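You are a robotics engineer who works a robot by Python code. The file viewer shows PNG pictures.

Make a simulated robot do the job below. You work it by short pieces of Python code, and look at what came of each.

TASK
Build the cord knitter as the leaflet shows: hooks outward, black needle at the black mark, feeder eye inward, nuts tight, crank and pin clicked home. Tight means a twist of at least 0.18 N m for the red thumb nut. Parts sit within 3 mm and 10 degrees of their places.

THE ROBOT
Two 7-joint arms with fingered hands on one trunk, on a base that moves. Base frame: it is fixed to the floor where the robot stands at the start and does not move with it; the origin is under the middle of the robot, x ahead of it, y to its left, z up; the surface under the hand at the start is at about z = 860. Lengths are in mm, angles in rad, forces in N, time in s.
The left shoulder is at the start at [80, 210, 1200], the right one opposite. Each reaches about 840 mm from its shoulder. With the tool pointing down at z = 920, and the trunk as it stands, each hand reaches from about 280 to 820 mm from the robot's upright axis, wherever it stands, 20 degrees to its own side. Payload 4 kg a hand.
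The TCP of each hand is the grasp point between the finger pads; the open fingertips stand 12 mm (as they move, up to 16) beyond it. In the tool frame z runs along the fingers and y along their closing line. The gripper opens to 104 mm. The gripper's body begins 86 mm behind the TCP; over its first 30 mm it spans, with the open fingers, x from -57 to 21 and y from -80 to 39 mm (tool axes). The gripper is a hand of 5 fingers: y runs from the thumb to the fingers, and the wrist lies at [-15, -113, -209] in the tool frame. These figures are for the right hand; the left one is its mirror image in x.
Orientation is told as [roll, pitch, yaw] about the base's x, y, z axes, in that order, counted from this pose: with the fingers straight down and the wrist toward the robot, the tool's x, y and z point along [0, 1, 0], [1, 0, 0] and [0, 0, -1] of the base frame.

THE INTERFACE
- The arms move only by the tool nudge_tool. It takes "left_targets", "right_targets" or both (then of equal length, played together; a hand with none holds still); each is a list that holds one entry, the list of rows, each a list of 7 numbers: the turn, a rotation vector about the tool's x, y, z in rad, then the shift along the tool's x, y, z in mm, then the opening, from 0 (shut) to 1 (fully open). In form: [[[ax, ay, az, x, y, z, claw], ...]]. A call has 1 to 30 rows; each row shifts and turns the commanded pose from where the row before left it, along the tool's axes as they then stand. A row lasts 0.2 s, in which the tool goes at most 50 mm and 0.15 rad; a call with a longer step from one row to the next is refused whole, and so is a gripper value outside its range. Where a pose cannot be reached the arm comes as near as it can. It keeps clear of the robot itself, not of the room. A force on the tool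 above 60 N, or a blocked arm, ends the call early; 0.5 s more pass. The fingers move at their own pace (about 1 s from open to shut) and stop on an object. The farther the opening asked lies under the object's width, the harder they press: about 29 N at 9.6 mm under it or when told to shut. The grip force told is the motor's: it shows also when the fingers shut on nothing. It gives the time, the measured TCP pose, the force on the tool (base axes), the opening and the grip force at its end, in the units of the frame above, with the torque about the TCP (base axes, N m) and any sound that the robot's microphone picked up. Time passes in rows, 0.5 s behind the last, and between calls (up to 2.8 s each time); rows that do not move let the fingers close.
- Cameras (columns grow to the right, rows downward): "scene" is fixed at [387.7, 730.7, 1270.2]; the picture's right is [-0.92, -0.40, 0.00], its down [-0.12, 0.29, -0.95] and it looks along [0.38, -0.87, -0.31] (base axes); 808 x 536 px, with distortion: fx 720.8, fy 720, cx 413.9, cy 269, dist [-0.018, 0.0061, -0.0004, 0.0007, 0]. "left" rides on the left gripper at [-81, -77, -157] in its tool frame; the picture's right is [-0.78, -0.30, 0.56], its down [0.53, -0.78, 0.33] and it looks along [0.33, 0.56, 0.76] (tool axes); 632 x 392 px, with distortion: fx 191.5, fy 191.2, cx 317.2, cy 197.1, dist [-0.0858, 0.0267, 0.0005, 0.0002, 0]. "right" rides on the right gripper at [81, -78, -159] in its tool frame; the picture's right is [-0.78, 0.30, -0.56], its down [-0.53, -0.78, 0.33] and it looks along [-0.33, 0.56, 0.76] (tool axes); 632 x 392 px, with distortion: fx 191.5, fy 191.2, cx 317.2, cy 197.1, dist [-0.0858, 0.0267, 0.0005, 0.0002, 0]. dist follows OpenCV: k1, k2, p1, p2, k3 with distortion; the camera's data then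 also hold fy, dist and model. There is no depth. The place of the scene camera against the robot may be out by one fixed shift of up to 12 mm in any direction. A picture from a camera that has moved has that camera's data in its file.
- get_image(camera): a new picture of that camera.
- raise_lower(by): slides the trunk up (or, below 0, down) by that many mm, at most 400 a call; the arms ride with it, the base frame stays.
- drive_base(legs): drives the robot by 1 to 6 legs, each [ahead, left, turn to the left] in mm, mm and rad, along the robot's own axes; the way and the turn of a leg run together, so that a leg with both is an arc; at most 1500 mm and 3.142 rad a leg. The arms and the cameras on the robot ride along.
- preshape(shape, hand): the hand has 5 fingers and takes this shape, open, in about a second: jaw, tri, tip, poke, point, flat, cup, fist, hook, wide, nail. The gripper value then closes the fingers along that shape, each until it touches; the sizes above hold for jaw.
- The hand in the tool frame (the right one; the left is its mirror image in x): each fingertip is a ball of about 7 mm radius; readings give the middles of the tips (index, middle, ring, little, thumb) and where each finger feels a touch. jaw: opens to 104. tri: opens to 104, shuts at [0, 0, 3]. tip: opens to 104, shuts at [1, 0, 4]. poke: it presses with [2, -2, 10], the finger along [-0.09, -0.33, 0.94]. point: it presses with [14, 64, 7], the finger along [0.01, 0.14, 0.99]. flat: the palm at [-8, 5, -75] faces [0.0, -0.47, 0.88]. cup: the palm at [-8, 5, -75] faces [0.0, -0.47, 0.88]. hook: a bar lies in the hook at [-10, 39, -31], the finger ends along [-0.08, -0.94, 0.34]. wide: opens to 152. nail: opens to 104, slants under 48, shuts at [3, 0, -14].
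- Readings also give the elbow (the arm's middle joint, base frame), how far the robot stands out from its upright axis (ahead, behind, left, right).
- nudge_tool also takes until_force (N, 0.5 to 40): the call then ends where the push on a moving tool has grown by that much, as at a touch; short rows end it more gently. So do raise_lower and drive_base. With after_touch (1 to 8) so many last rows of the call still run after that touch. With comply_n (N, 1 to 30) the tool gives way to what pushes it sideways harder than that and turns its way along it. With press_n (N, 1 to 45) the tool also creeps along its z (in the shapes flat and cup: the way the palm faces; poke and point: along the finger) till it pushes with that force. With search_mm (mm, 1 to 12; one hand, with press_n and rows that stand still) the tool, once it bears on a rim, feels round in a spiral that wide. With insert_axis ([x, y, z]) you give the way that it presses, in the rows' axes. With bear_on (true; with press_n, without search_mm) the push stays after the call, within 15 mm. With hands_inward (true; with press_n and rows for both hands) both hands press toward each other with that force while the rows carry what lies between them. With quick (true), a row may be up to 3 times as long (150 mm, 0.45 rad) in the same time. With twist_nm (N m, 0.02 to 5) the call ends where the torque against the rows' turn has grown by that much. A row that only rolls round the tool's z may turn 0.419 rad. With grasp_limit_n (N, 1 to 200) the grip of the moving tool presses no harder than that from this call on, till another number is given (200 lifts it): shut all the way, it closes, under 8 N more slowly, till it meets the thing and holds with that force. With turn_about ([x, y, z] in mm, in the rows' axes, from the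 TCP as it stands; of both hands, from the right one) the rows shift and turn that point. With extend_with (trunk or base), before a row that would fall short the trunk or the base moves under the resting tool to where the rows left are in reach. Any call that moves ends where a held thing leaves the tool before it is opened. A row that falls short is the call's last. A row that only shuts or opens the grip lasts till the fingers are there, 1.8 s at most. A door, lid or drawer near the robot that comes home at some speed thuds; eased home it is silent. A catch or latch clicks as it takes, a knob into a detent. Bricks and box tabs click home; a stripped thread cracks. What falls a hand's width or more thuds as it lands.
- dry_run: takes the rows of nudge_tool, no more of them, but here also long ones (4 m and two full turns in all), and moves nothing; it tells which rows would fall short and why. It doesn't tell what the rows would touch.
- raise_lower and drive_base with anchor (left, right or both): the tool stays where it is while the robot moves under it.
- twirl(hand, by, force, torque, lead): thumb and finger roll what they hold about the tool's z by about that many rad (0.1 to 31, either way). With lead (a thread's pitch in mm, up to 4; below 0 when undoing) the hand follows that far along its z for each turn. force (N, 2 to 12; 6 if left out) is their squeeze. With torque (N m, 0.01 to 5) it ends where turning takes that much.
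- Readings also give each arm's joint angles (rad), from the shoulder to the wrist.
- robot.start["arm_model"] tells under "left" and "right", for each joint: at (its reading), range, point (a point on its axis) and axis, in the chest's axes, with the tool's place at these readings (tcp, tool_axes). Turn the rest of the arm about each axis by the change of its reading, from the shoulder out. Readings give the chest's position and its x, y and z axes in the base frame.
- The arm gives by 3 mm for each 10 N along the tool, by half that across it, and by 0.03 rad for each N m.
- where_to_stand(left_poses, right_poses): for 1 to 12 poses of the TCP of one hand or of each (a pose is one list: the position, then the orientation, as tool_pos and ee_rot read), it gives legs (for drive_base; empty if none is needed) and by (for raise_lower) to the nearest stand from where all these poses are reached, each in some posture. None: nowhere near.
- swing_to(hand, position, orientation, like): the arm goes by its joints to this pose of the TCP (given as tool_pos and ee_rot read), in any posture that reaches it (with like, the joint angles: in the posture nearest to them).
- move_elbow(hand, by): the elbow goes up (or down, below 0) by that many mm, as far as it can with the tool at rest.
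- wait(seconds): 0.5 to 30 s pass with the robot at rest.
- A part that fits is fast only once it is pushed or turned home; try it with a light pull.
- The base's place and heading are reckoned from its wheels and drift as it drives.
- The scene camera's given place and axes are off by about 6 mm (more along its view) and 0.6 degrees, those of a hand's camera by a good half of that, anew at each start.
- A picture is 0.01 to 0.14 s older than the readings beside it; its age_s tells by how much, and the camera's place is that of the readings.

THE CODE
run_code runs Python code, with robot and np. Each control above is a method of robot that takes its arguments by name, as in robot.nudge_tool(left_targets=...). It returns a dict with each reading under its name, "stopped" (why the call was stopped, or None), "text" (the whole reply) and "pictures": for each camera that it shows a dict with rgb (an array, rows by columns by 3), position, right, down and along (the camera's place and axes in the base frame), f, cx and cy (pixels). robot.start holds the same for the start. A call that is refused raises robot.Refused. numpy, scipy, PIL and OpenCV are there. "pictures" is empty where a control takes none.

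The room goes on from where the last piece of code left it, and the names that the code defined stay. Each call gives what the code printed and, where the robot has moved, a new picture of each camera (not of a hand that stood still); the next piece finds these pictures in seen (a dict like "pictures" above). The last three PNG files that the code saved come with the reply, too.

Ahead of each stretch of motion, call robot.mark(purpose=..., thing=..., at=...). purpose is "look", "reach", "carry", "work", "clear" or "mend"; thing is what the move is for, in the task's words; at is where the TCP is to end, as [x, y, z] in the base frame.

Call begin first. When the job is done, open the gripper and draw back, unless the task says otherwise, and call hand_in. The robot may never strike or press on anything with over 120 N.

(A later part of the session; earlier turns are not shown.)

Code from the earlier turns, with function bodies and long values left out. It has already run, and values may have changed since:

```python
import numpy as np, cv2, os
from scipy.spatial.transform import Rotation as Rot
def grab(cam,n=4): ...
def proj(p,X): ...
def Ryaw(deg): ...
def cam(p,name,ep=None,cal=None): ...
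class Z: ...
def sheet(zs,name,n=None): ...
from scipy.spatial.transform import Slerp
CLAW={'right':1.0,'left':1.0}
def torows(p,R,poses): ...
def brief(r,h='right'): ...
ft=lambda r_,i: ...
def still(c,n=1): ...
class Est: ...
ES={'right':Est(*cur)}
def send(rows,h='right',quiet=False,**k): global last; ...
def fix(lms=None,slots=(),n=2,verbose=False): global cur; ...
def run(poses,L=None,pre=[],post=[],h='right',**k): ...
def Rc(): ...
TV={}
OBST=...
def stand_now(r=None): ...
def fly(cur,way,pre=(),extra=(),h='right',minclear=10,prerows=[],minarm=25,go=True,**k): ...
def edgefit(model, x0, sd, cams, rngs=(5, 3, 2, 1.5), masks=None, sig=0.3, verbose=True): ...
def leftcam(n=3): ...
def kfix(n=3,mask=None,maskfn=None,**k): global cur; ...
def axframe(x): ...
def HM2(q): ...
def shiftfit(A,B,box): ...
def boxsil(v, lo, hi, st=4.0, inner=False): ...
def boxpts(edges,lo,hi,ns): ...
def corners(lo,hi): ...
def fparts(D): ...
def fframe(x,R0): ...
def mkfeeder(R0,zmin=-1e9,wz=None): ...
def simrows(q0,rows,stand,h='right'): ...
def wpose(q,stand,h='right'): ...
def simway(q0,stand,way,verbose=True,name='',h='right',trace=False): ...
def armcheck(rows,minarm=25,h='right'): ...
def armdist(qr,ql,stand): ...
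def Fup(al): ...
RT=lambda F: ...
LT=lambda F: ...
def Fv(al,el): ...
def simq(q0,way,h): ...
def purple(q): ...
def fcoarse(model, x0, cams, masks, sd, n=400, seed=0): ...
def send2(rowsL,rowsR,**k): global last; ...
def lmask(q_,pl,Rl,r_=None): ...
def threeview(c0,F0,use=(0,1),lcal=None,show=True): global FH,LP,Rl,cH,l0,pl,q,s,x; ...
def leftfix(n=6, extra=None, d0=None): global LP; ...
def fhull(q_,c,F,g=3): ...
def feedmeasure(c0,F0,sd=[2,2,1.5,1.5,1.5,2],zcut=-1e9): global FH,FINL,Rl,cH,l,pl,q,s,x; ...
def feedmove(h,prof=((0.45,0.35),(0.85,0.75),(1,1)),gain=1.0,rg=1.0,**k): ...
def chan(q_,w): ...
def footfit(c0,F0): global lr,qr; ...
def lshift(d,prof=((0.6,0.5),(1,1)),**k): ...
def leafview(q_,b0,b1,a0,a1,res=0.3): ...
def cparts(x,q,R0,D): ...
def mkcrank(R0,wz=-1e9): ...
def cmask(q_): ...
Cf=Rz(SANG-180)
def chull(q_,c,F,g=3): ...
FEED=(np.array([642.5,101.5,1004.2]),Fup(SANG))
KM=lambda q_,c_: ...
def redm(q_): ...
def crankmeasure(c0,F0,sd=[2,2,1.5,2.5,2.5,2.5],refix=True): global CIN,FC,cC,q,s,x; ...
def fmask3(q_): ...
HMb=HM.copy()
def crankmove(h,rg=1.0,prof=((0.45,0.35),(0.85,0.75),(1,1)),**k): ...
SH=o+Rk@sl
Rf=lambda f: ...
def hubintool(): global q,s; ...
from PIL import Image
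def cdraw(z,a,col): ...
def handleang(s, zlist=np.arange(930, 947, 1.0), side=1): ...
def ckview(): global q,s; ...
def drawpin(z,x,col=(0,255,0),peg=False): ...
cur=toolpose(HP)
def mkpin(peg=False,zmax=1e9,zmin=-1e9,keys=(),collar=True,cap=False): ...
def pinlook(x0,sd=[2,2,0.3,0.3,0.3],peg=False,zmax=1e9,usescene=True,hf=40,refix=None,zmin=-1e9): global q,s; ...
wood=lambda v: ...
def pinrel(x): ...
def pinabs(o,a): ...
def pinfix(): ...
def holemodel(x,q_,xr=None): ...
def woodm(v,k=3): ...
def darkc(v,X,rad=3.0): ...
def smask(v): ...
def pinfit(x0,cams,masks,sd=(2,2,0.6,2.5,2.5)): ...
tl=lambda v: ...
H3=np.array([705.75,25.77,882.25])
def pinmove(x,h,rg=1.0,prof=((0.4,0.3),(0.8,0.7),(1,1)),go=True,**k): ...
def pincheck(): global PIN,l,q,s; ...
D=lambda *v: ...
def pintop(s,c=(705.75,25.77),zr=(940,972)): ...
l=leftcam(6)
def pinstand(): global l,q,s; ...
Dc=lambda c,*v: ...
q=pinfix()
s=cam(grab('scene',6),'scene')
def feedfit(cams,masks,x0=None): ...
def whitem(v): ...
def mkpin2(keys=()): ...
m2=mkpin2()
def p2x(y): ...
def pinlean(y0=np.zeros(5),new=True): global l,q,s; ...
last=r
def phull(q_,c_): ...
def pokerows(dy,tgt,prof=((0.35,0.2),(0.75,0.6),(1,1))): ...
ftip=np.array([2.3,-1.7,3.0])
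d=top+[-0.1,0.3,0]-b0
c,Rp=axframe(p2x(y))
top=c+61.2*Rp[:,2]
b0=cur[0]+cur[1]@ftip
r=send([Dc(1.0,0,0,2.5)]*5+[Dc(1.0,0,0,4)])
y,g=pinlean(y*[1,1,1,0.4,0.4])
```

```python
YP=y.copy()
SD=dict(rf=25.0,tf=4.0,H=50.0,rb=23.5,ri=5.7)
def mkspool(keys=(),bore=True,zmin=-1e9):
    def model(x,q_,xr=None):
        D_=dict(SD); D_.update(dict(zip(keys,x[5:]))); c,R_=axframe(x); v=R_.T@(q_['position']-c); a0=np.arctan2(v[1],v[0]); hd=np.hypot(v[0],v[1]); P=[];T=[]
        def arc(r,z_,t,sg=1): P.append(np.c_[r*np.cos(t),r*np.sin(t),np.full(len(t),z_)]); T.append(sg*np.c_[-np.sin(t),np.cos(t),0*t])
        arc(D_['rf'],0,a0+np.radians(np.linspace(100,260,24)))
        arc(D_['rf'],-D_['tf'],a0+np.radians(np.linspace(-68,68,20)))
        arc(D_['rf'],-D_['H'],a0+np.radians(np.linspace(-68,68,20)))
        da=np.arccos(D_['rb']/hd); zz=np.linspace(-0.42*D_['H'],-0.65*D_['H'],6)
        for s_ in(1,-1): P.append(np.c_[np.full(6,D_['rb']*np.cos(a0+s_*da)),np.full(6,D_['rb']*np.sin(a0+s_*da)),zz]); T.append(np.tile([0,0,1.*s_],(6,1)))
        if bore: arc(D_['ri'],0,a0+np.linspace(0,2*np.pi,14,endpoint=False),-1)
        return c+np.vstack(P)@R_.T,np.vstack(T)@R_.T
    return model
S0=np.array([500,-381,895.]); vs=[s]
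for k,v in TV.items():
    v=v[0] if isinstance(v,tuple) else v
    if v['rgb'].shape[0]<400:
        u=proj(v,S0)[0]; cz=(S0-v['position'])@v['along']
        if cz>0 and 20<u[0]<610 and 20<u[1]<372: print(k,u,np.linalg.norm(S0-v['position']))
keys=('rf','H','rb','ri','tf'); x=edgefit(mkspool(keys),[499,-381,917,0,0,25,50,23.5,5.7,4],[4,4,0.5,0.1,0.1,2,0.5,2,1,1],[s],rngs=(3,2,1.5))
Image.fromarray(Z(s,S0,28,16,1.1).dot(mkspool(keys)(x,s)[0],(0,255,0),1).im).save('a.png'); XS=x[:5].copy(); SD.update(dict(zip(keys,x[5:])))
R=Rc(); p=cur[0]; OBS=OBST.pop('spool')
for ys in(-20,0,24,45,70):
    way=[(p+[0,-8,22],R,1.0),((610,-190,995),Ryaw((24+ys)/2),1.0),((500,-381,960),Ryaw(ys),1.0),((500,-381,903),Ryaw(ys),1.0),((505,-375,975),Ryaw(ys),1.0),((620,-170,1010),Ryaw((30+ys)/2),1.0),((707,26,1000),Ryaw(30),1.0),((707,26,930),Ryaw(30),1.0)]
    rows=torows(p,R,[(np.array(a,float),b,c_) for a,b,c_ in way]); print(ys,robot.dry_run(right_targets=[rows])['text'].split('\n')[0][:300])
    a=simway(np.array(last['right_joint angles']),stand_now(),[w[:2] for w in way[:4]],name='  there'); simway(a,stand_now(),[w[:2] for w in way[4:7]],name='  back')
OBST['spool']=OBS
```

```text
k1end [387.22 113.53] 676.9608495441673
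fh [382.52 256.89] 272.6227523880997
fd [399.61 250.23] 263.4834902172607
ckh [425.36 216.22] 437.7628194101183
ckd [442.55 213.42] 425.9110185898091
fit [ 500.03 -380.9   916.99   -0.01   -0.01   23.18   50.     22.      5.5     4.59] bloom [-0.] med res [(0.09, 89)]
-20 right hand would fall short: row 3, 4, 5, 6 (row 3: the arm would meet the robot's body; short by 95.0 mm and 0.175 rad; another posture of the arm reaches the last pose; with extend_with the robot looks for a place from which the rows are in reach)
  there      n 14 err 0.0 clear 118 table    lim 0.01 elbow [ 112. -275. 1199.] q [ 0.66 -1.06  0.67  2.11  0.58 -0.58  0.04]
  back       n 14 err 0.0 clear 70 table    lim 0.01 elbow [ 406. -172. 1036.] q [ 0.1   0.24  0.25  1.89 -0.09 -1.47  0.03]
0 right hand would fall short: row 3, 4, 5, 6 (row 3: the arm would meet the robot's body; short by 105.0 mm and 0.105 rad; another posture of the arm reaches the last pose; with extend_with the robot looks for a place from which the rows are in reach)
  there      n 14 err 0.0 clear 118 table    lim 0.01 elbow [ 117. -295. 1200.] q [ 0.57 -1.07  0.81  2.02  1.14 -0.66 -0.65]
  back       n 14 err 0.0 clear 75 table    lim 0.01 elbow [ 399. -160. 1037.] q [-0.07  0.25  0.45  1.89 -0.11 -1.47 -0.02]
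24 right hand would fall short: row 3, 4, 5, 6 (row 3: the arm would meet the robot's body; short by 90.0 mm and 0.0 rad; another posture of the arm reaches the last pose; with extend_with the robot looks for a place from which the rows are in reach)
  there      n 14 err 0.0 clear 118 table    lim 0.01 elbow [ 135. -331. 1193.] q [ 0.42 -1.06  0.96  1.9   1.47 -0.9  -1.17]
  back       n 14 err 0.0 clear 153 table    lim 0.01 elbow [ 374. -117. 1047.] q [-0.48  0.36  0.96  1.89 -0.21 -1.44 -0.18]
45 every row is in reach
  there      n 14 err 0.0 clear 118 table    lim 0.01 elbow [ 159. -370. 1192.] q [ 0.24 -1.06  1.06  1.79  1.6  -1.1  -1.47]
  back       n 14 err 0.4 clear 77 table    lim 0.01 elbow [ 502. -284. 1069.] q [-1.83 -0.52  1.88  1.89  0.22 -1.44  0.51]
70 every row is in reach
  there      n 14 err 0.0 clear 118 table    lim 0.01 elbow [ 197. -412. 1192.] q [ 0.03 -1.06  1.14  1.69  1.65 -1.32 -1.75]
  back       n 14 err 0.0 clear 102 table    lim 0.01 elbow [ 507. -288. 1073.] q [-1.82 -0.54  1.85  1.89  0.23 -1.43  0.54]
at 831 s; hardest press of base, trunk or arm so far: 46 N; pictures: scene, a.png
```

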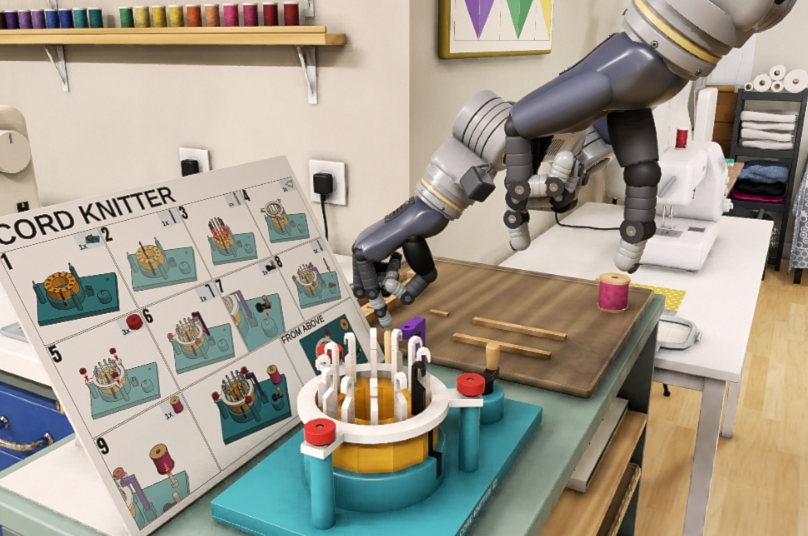

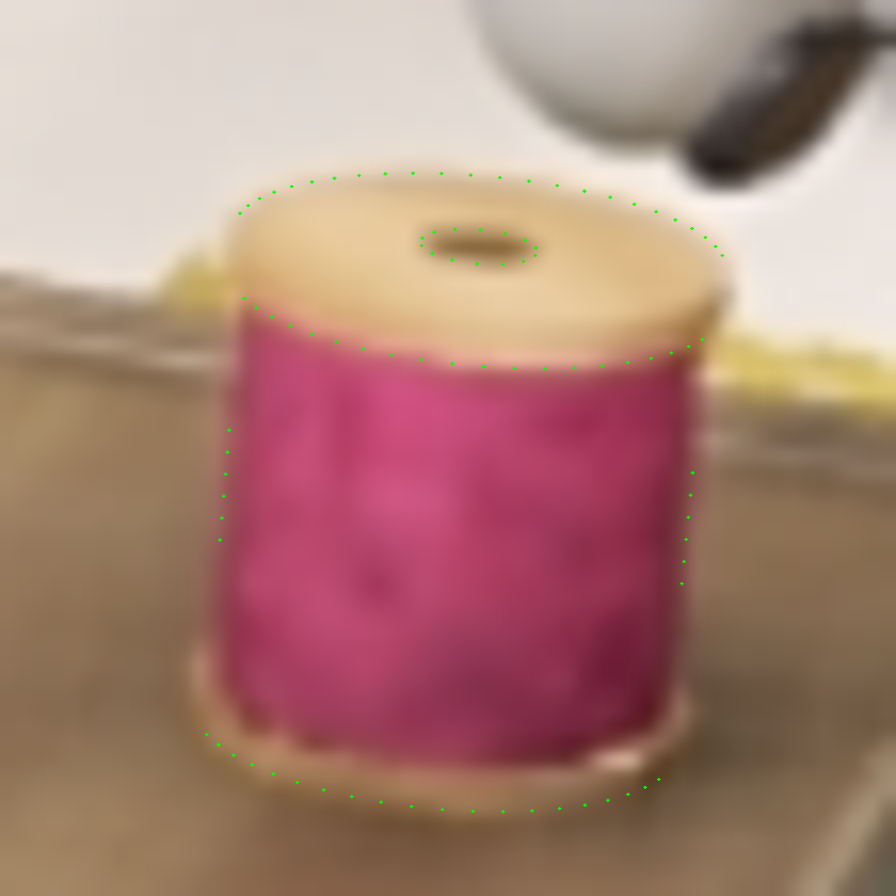

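```python
R=Rc(); p=cur[0]; ES['right']=Est(p,R); ES['right'].L=0; RgS=Ryaw(55); pgS=np.array([XS[0],XS[1],903.0])
robot.mark(purpose='reach',thing='spool',at=pgS.tolist()); OBS=OBST.pop('spool')
way=[(p+[-8,-25,24],Ryaw(27),1.0),((600,-215,995),Ryaw(46),1.0),(pgS+[6,10,62],RgS,1.0),(pgS+[0,0,45],RgS,1.0)]
r=fly(cur,way,pre=[(p+[0,-1,8],R,1.0)],blend=0.6,wmax=0.148); print(r.get('heard'))
r=robot.preshape(shape='tri',hand='right'); last=r; CLAW['right']=1.0; brief(r); print(r['right_fingertips'])
def spoollook(x0,sd,refix=None,keys=(),hf=45,smk=None):
    global q,s
    q=fix(n=6) if refix is None else refix(); s=cam(grab('scene',6),'scene'); m=mkspool(keys)
    x=edgefit(m,x0,sd,[q,s],rngs=(3,2,1.5,1.2),masks=[fmask3(q)|HMb,fmask3(s)|(smk(s) if smk else 0)]); c,Rp=axframe(x)
    print('tcp',cur[0],'top in tool',cur[1].T@(c-cur[0]),'axis',cur[1].T@Rp[:,2]); zs=[]
    for v in(q,s):
        z=Z(v,c-20*Rp[:,2],hf,400//hf,1.1).dot(m(x,v)[0],(0,255,0),1)
        for i in(0,1,4): z.ball(cur[0]+cur[1]@ft(last,i),7,(0,255,255))
        zs.append(z)
    sheet(zs,'a.png'); return x
x=spoollook(XS,[3,3,0.7,0.1,0.1]); TV['sph']=(q,s)
```

```text
13 rows; leaflet clearance 73; every row is in reach
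arm: err 0.0 clear 151 (needles) lim 0.01 elbow [ 163. -390. 1211.] q [ 0.17 -1.13  1.2   1.87  1.68 -1.28 -1.49]
t 834.9 stop None pos [ 502.7 -381.1  953.9] rpy [ 0.29  0.4  55.  ] F [0.2, 0.4, 0.2] M [0.01, -0.04, -0.05] w 0.3 g 0.2 elbow [181.3, -357.4, 1153.5] q [0.23, -0.918, 1.333, 1.866, 1.52, -1.503, -1.475] tips [1.5, 1.0, 3.1] [6.5, -2.8, -41.0] {"right joints allow a turn about the tool's z of": [0.0, -2.618], 'hardest press of base, trunk or arm so far': '46 N', 'stops so far': 1}
None
t 835.8 stop None pos [ 502.8 -380.9  954. ] rpy [ 0.29  0.4  55.  ] F [0.1, -0.1, 0.8] M [0.02, 0.03, -0.06] w 95.9 g 0.0 elbow [181.3, -357.4, 1153.5] q [0.23, -0.918, 1.333, 1.868, 1.52, -1.503, -1.475] tips [7.3, 54.5, 4.3] [-0.4, -58.0, 2.1] {'hardest press of base, trunk or arm so far': '46 N', 'stops so far': 1}
[[7.3, 54.5, 4.3], [-8.9, 52.0, 3.9], [-25.0, -7.1, -55.0], [-35.6, -8.2, -61.9], [-0.4, -58.0, 2.1]]
fit [ 500.53 -381.49  916.77   -0.     -0.02] bloom [-0.44  0.01] med res [(0.18, 83), (0.12, 89)]
tcp [ 502.25 -381.63  954.31] top in tool [ 1.31 -0.53 37.55] axis [ 0.01 -0.01 -1.  ]
at 836 s; hardest press of base, trunk or arm so far: 46 N; pictures: scene, right, a.png
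```

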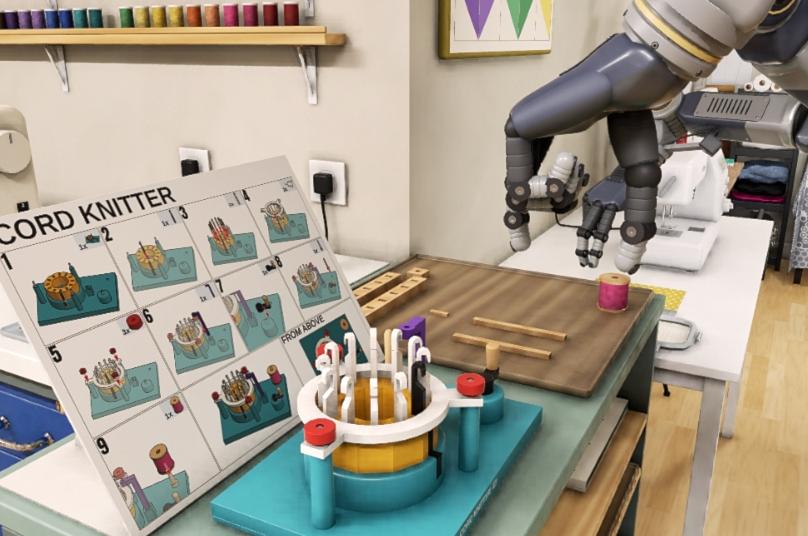

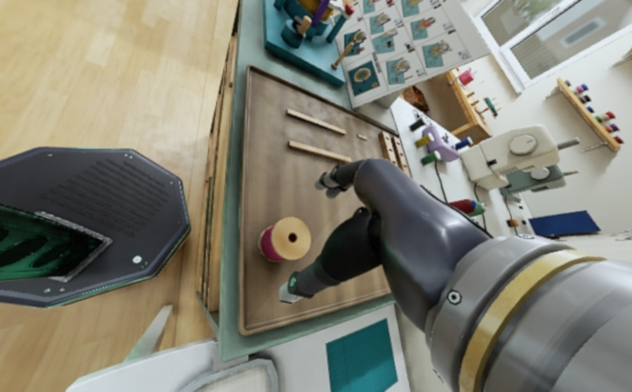

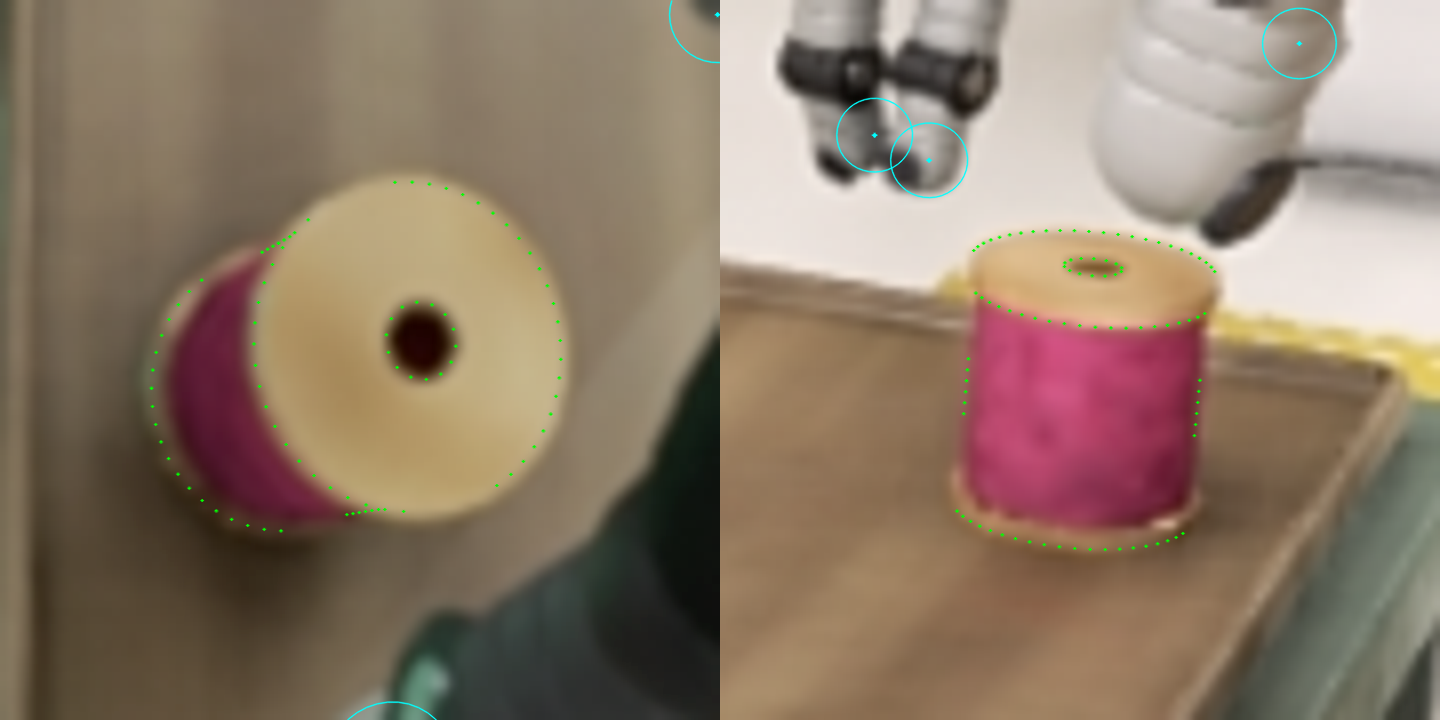

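```python
keys=('rf','rb','ri','tf','H'); xx=edgefit(mkspool(keys),np.r_[x,SD['rf'],SD['rb'],SD['ri'],SD['tf'],50],[2,2,1,0.1,0.1,1,1,1,1,1],[q,s],rngs=(2,1.5,1.2),masks=[fmask3(q)|HMb,fmask3(s)]); SD.update(dict(zip(keys,xx[5:]))); XS=xx[:5].copy()
R=Rc(); Rn=Ryaw(55); pgS=np.array([XS[0],XS[1],XS[2]-13])+Rn@[0,1.0,0]; b=ES['right'].base(60); d=pgS-b[0]; print(d)
Sl=Slerp([0,1],Rot.from_matrix([R,Rn]))
r=run([(b[0]+[l_*d[0],l_*d[1],a*d[2]],Sl(l_).as_matrix(),c_) for a,l_,c_ in[(0.12,0.4,0.9),(0.35,0.85,0.78),(0.6,1,0.68),(0.82,1,0.61),(0.95,1,0.57),(1,1,0.56)]]); print(r.get('right_touch'))
x=spoollook(XS,[2,2,0.7,0.1,0.1]); e=(cur[1].T@(x[:3]-cur[0]))[:2]-[0,-1.0]; print(e,ft(last,0),ft(last,1),ft(last,4))
if np.abs(e).max()>4.5 or r.get('right_touch'): raise RuntimeError('off')
r=send(([[0,0,0,float(e[0]),float(e[1]),0,0.52]] if np.abs(e).max()>0.6 else [])+still(0.0),grasp_limit_n=12); print(r.get('right_touch'),r['right_fingertips'])
x=spoollook(x,[2,2,0.7,1,1])
```

```text
fit [ 500.66 -381.51  916.63    0.01   -0.     23.88   22.27    5.32    4.3    49.84] bloom [-0.15  0.09] med res [(0.13, 87), (0.13, 87)]
[ -0.18   0.53 -47.95]
t 837.7 stop None pos [ 504.5 -379.   903.1] rpy [ 0.17  0.4  55.06] F [-0.6, -0.4, -0.5] M [-0.04, -0.02, -0.02] w 53.8 g 0.0 elbow [186.6, -345.0, 1137.2] q [0.248, -0.852, 1.236, 1.756, 1.443, -1.426, -1.574] tips [8.9, 35.1, 4.5] [-0.1, -33.4, 3.2] {"right joints allow a turn about the tool's z of": [0.0, -2.618], 'hardest press of base, trunk or arm so far': '46 N', 'stops so far': 1}
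None
fit [ 500.15 -380.99  916.71    0.      0.01] bloom [-0.02  0.09] med res [(0.29, 61), (0.1, 64)]
tcp [ 502.83 -380.48  904.32] top in tool [  1.97  -2.05 -12.37] axis [ 0.   -0.01 -1.  ]
[ 1.97 -1.05] [ 8.9 35.1  4.5] [-7.7 34.5  4.2] [ -0.1 -33.4   3.2]
t 839.4 stop None pos [ 502.1 -380.9  904.2] rpy [ 0.29  0.46 55.  ] F [0.1, -0.5, 0.8] M [0.03, -0.03, 0.01] w 36.5 g 12.1 elbow [184.0, -343.4, 1138.3] q [0.258, -0.853, 1.229, 1.759, 1.445, -1.426, -1.58] tips [9.3, 25.0, 3.6] [-0.4, -27.8, 2.8] {'right_touch': [[7.7, 20.8, 4.1], [-6.0, 22.4, 4.0], None, None, [2.4, -23.3, 2.9]], "right joints allow a turn about the tool's z of": [0.0, -2.618], 'hardest press of base, trunk or arm so far': '46 N', 'stops so far': 1}
[[7.7, 20.8, 4.1], [-6.0, 22.4, 4.0], None, None, [2.4, -23.3, 2.9]] [[9.3, 25.0, 3.6], [-9.1, 26.4, 4.8], [-25.9, -7.1, -60.5], [-36.4, -7.3, -66.3], [-0.4, -27.8, 2.8]]
fit [ 500.33 -380.53  916.77   -0.77   -0.68] bloom [-0.08  0.08] med res [(0.16, 46), (0.07, 57)]
tcp [ 500.65 -380.54  903.85] top in tool [  0.31  -0.27 -12.92] axis [ 0.02 -0.   -1.  ]
at 839 s; hardest press of base, trunk or arm so far: 46 N; pictures: scene, right, a.png
```

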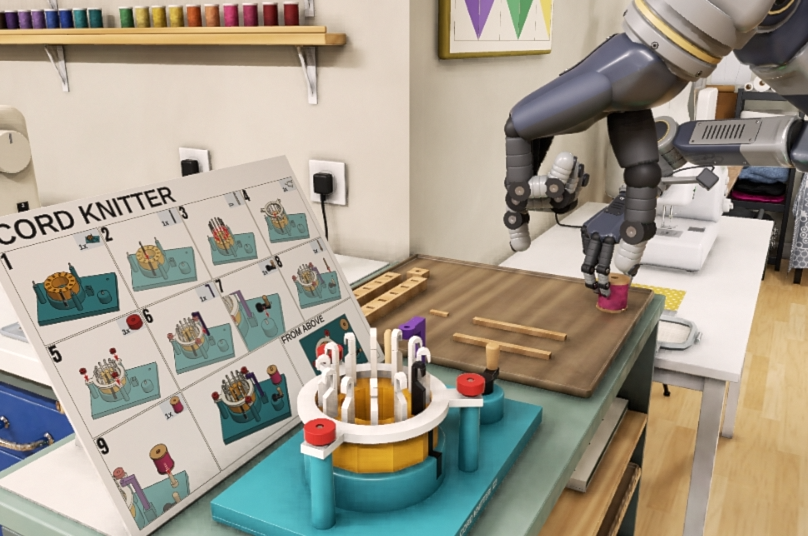

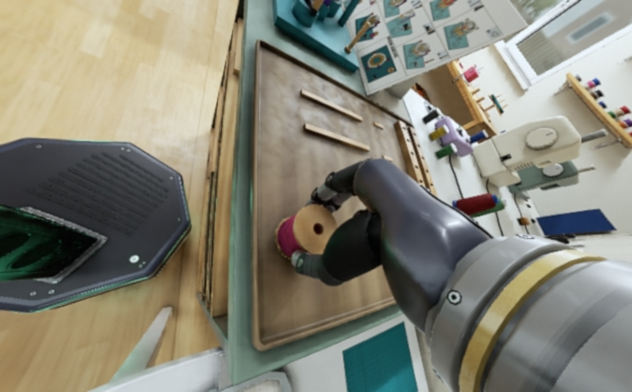

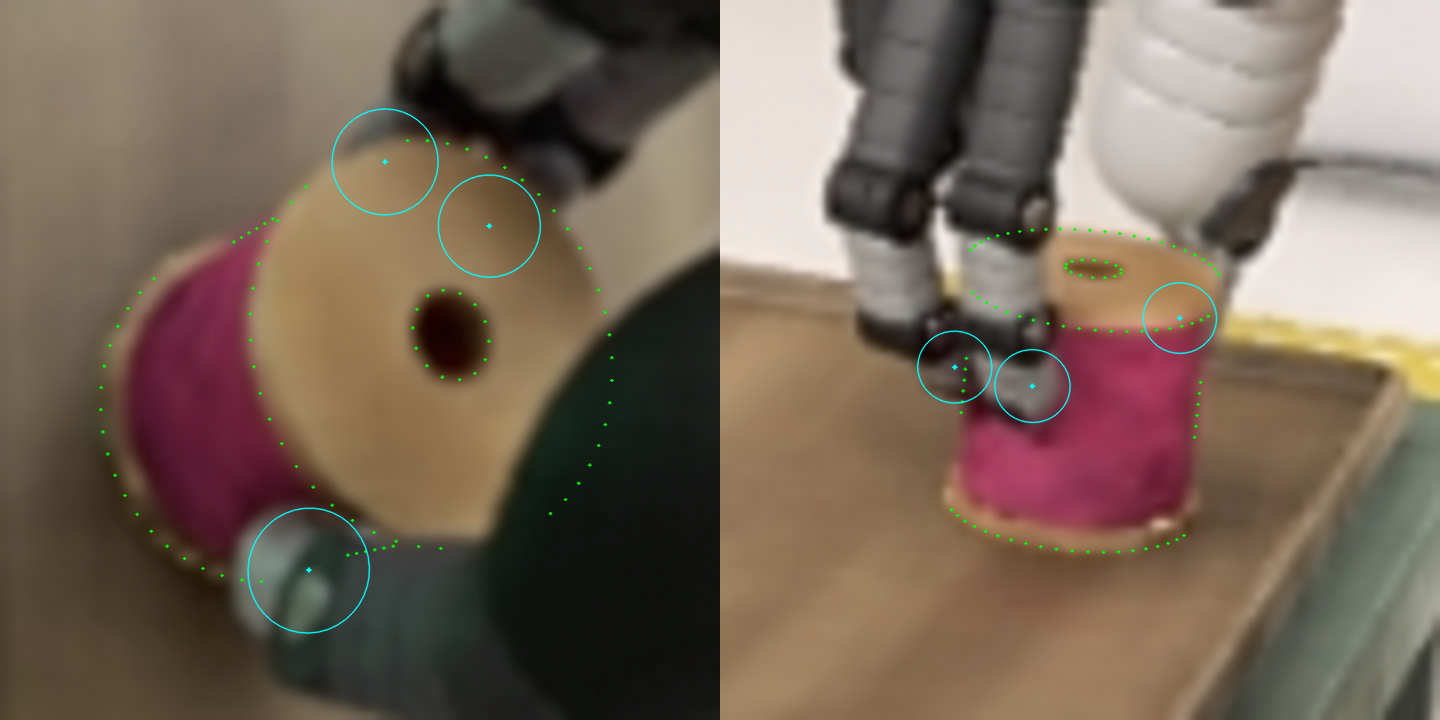

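```python
SIN=pinrel(x); SIN=(SIN[0],cur[1].T@np.array([0,0,1.])); c,Rp=axframe(p2x(YP)); ptop=c+61.2*Rp[:,2]; print(ptop)
R=Rc(); p=cur[0]; Rn=Ryaw(38); bot=SIN[0]-SD['H']*SIN[1]; pg=ptop+[0,0,10]-Rn@bot; print(pg)
robot.mark(purpose='carry',thing='spool',at=[705.8,25.8,928])
way=[(p+[12,22,62],Ryaw(54),0.0),((610,-185,1010),Ryaw(48),0.0),(pg+[-8,-18,14],Rn,0.0),(pg,Rn,0.0)]
ex=[[0,0,0,26],[0,0,20,28],[0,60,-20,14],[0,62,-60,14]]
poses=fly(cur,way,pre=[(p+[0,0,6],R,0.0),(p+[0,1,18],R,0.0)],extra=ex,blend=0.6,vmax=44,go=False); b=ES['right'].base(100)
print(robot.dry_run(right_targets=[torows(b[0],b[1],poses)+[[0,0,0,0,0,25,0.0]]*3])['text'].split('\n')[0])
r=fly(cur,way,pre=[(p+[0,0,6],R,0.0),(p+[0,1,18],R,0.0)],extra=ex,blend=0.6,vmax=44); print(r.get('heard'),r.get('right_touch'))
def shull(q_,c_):
    m=np.zeros(q_['rgb'].shape[:2],np.uint8); t=np.linspace(0,2*np.pi,20)[:,None]
    cv2.fillConvexPoly(m,cv2.convexHull(np.vstack([proj(q_,c_[0]+(SIN[0]+zz*SIN[1]+27*(np.cos(t)*[1,0,0]+np.sin(t)*[0,1,0]))@c_[1].T) for zz in(2,-52)]).round().astype('i4')),1); return m
def spfix(): return kfix(6,maskfn=lambda q_,c_:KM(q_,c_)|HM2(q_)|phull(q_,c_)|shull(q_,c_)|chull(q_,np.array([SH[0],SH[1],924.8]),Cf),verbose=True)
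def spcheck():
    global l,q,SIN
    q=spfix(); q_=q; x=spoollook(pinabs(*SIN),[1.5,1.5,0.7,1.5,1.5],refix=lambda:q_,smk=lambda v:whitem(v)|fhull(v,*FEED,g=1),hf=50); c,Rp=axframe(x); bt=c-SD['H']*Rp[:,2]; SIN=pinrel(x)
    print('bottom - pin top',bt-ptop,'bottom - seat',bt-H3-[0,0,8.8],'tilt',x[3:]); l=leftcam(6); l['cx']+=-0.4; l['cy']+=0.3
    zs=[Z(v,(bt+H3+[0,0,40])/2+[0,0,10],h,sc,1.1).dot(mkspool()(x,v)[0],(0,255,0),1).dot(m2(p2x(YP),v)[0],(0,0,255),1).circ(bt,SD['ri'],(255,255,0)) for v,h,sc in((s,50,9),(l,30,15))]; sheet(zs,'b.png'); return x
x=spcheck()
```

```text
[708.22  25.89 952.84]
[708.23  25.73 999.76]
15 rows; leaflet clearance 73; every row is in reach
arm: err 0.2 clear 81 (table) lim 0.05 elbow [ 499. -284. 1068.] q [-1.82 -0.51  1.94  1.88  0.32 -1.4   0.32]
every row is in reach
15 rows; leaflet clearance 73; every row is in reach
arm: err 0.2 clear 81 (table) lim 0.05 elbow [ 499. -284. 1068.] q [-1.82 -0.51  1.94  1.88  0.32 -1.4   0.32]
t 843.1 stop None pos [ 707.1   29.3 1001.1] rpy [-0.23  0.17 38.22] F [-0.6, -0.7, 0.0] M [0.02, 0.04, 0.01] w 37.6 g 12.0 elbow [370.3, -88.4, 1055.8] q [-0.546, 0.454, 1.122, 1.892, -0.175, -1.47, -0.436] tips [9.3, 25.0, 3.6] [-0.4, -27.8, 2.8] {'right_touch': [[8.0, 20.8, 4.3], [-5.8, 21.8, 4.1], None, None, [2.2, -22.8, 2.8]], "right joints allow a turn about the tool's z of": [3.491, -1.222], 'hardest press of base, trunk or arm so far': '46 N', 'stops so far': 1}
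None [[8.0, 20.8, 4.3], [-5.8, 21.8, 4.1], None, None, [2.2, -22.8, 2.8]]
cam [ 0.12 -0.07 -0.01] [-0.68 -0.16 -0.16] {'boss': (29, 0.21), 'plate': (63, 0.11), 'so': (1, 1.18)}
fit [ 705.76   29.22 1013.77   -0.13   -0.18] bloom [-0.01  0.02] med res [(0.16, 51), (0.14, 61)]
tcp [ 705.98   29.25 1000.92] top in tool [  0.07  -0.2  -12.85] axis [-0. -0. -1.]
bottom - pin top [-2.3   3.23 11.09] bottom - seat [ 0.17  3.34 72.88] tilt [-0.13 -0.18]
at 843 s; hardest press of base, trunk or arm so far: 46 N; pictures: scene, right, a.png, b.png
```

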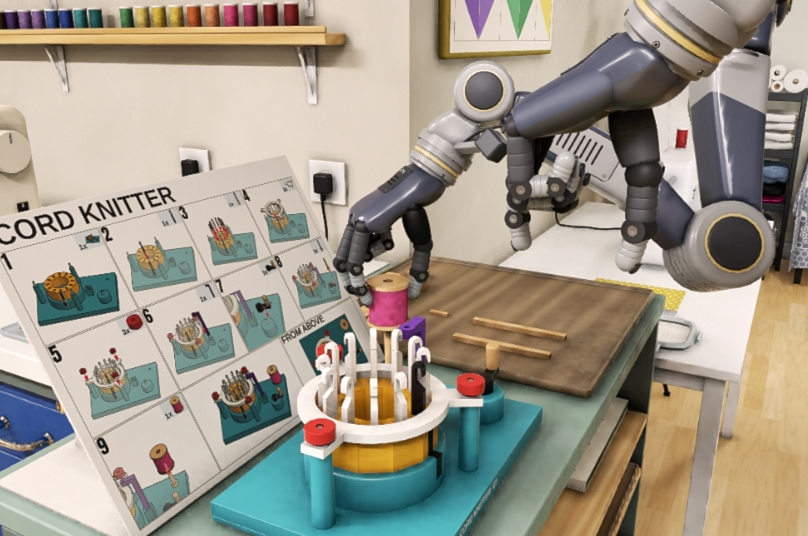

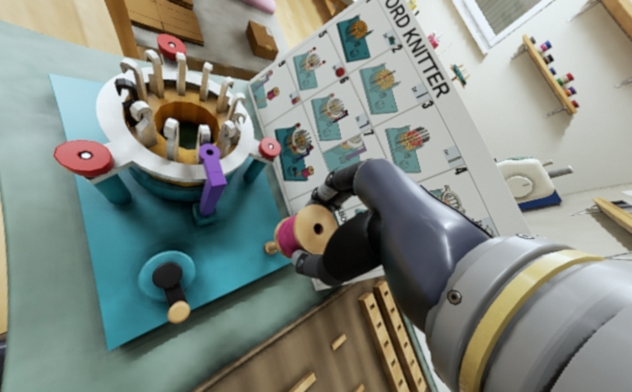

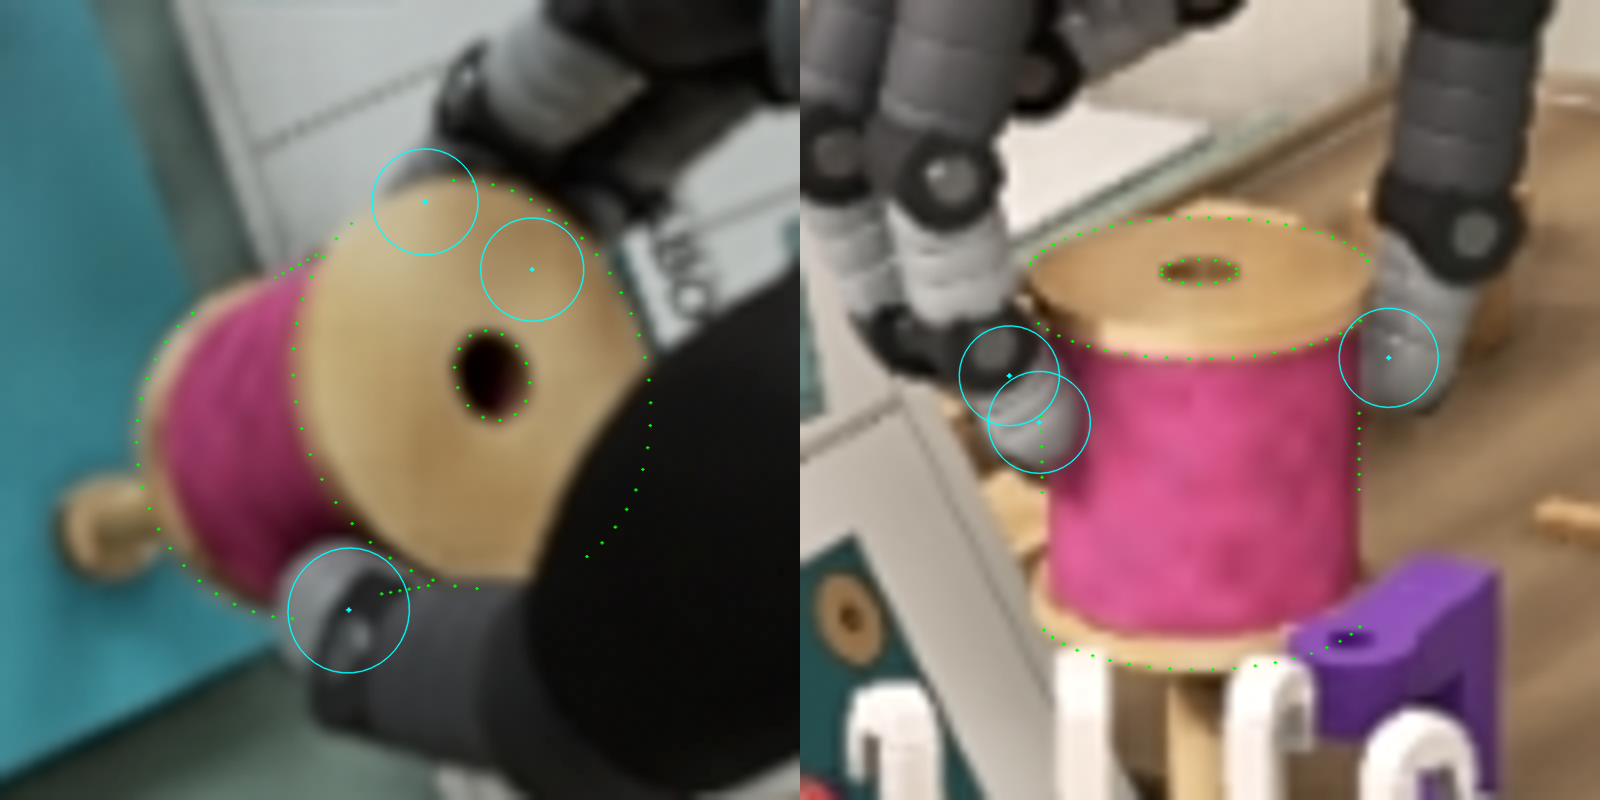

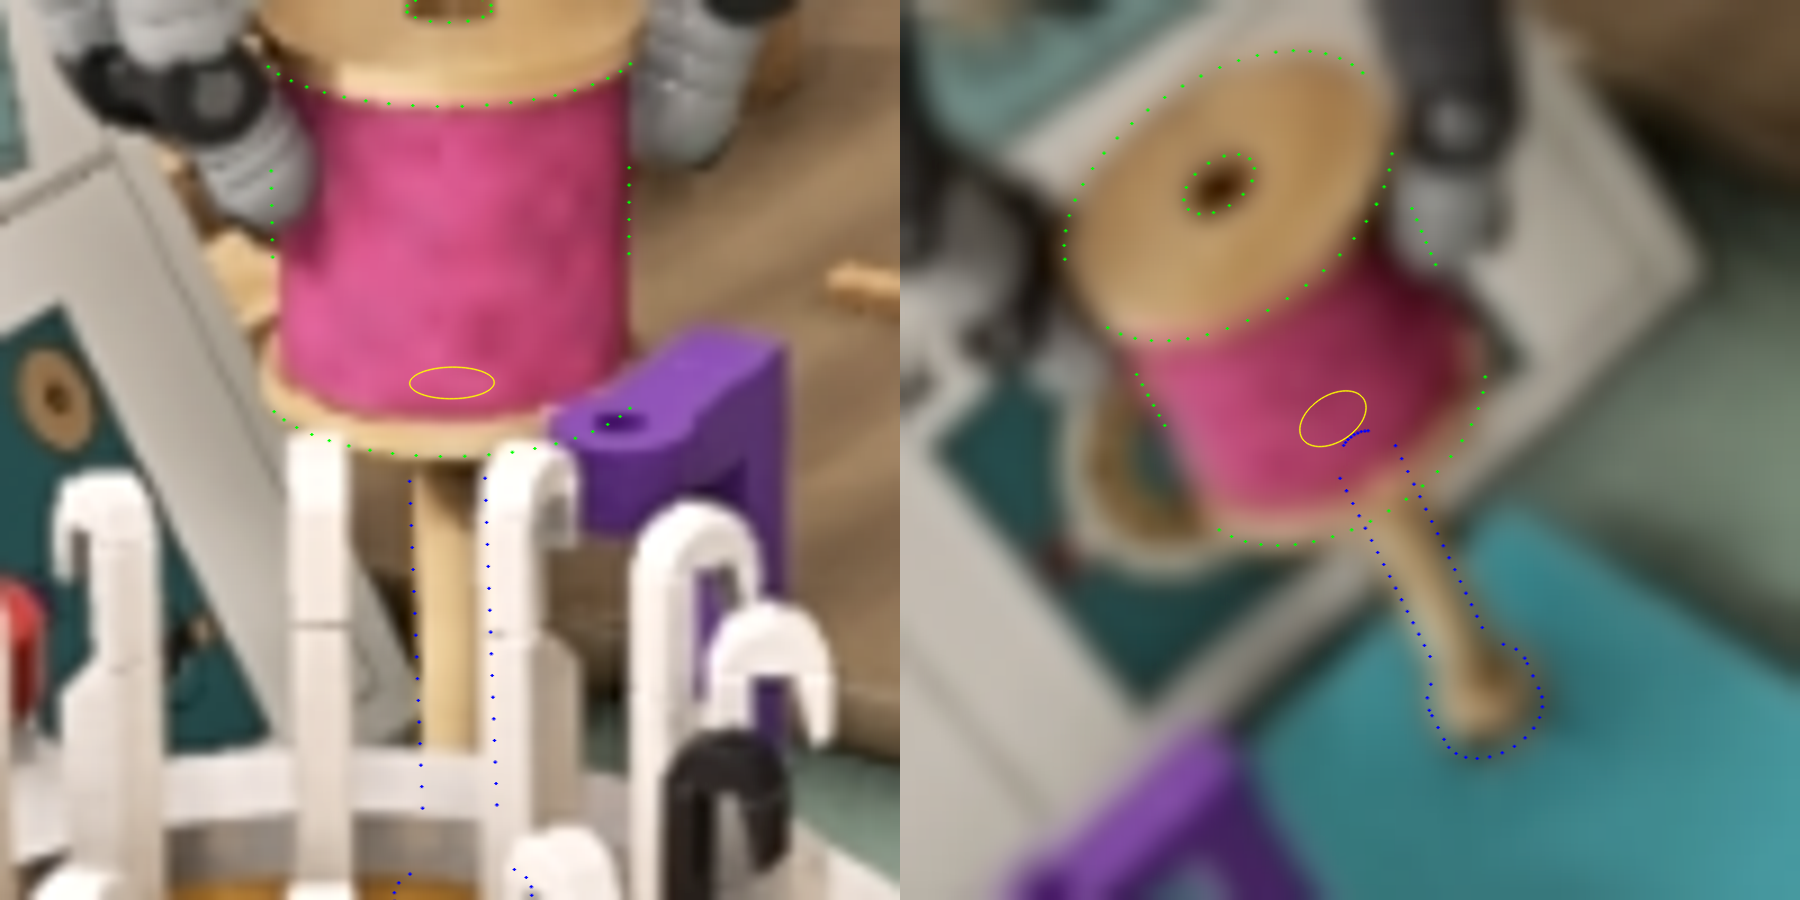

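```python
R=Rc(); ES['right']=Est(cur[0],R); ES['right'].L=0; c,Rp=axframe(x); d=ptop+[0,0,3.5]-(c-SD['H']*Rp[:,2]); print(d)
rows=[D(d[0]*.45,d[1]*.45,d[2]*.3),D(d[0]*.4,d[1]*.4,d[2]*.4),D(d[0]*.15,d[1]*.15,d[2]*.3)]
armcheck(rows+[D(0,0,-22)]*3); print(robot.dry_run(right_targets=[rows+[D(0,0,-22)]*3])['text'].split('\n')[0])
r=send(rows); print(r.get('heard')); x=spcheck()
```

```text
[ 2.3  -3.23 -7.59]
arm: err 0.0 clear 136 (needles) lim 0.54 elbow [ 355. -139. 1042.] q [-0.66  0.27  1.22  1.75 -0.05 -1.23 -0.36]
every row is in reach
t 844.1 stop None pos [709.4  24.1 991.1] rpy [-0.23  0.17 38.22] F [1.0, -0.4, 0.3] M [-0.02, -0.01, -0.02] w 37.6 g 12.6 elbow [368.2, -93.7, 1055.0] q [-0.555, 0.44, 1.157, 1.878, -0.152, -1.443, -0.456] tips [9.3, 25.0, 3.6] [-0.4, -27.8, 2.8] {'right_touch': [[8.2, 21.6, 4.6], [-5.9, 21.8, 4.2], None, None, [2.5, -23.6, 2.1]], "right joints allow a turn about the tool's z of": [3.491, -1.222], 'hardest press of base, trunk or arm so far': '46 N', 'stops so far': 1}
None
cam [ 0.07 -0.07  0.04] [-0.98 -0.25  0.43] {'boss': (27, 0.18), 'plate': (62, 0.11), 'so': (1, 1.17)}
fit [ 709.36   24.39 1004.24    0.03   -0.19] bloom [ 0.01 -0.03] med res [(0.15, 51), (0.1, 61)]
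tcp [709.75  24.47 991.09] top in tool [  0.14  -0.37 -13.15] axis [-0. -0. -1.]
bottom - pin top [ 1.31 -1.47  1.56] bottom - seat [ 3.78 -1.35 63.35] tilt [ 0.03 -0.19]
at 844 s; hardest press of base, trunk or arm so far: 46 N; pictures: scene, right, a.png, b.png
```

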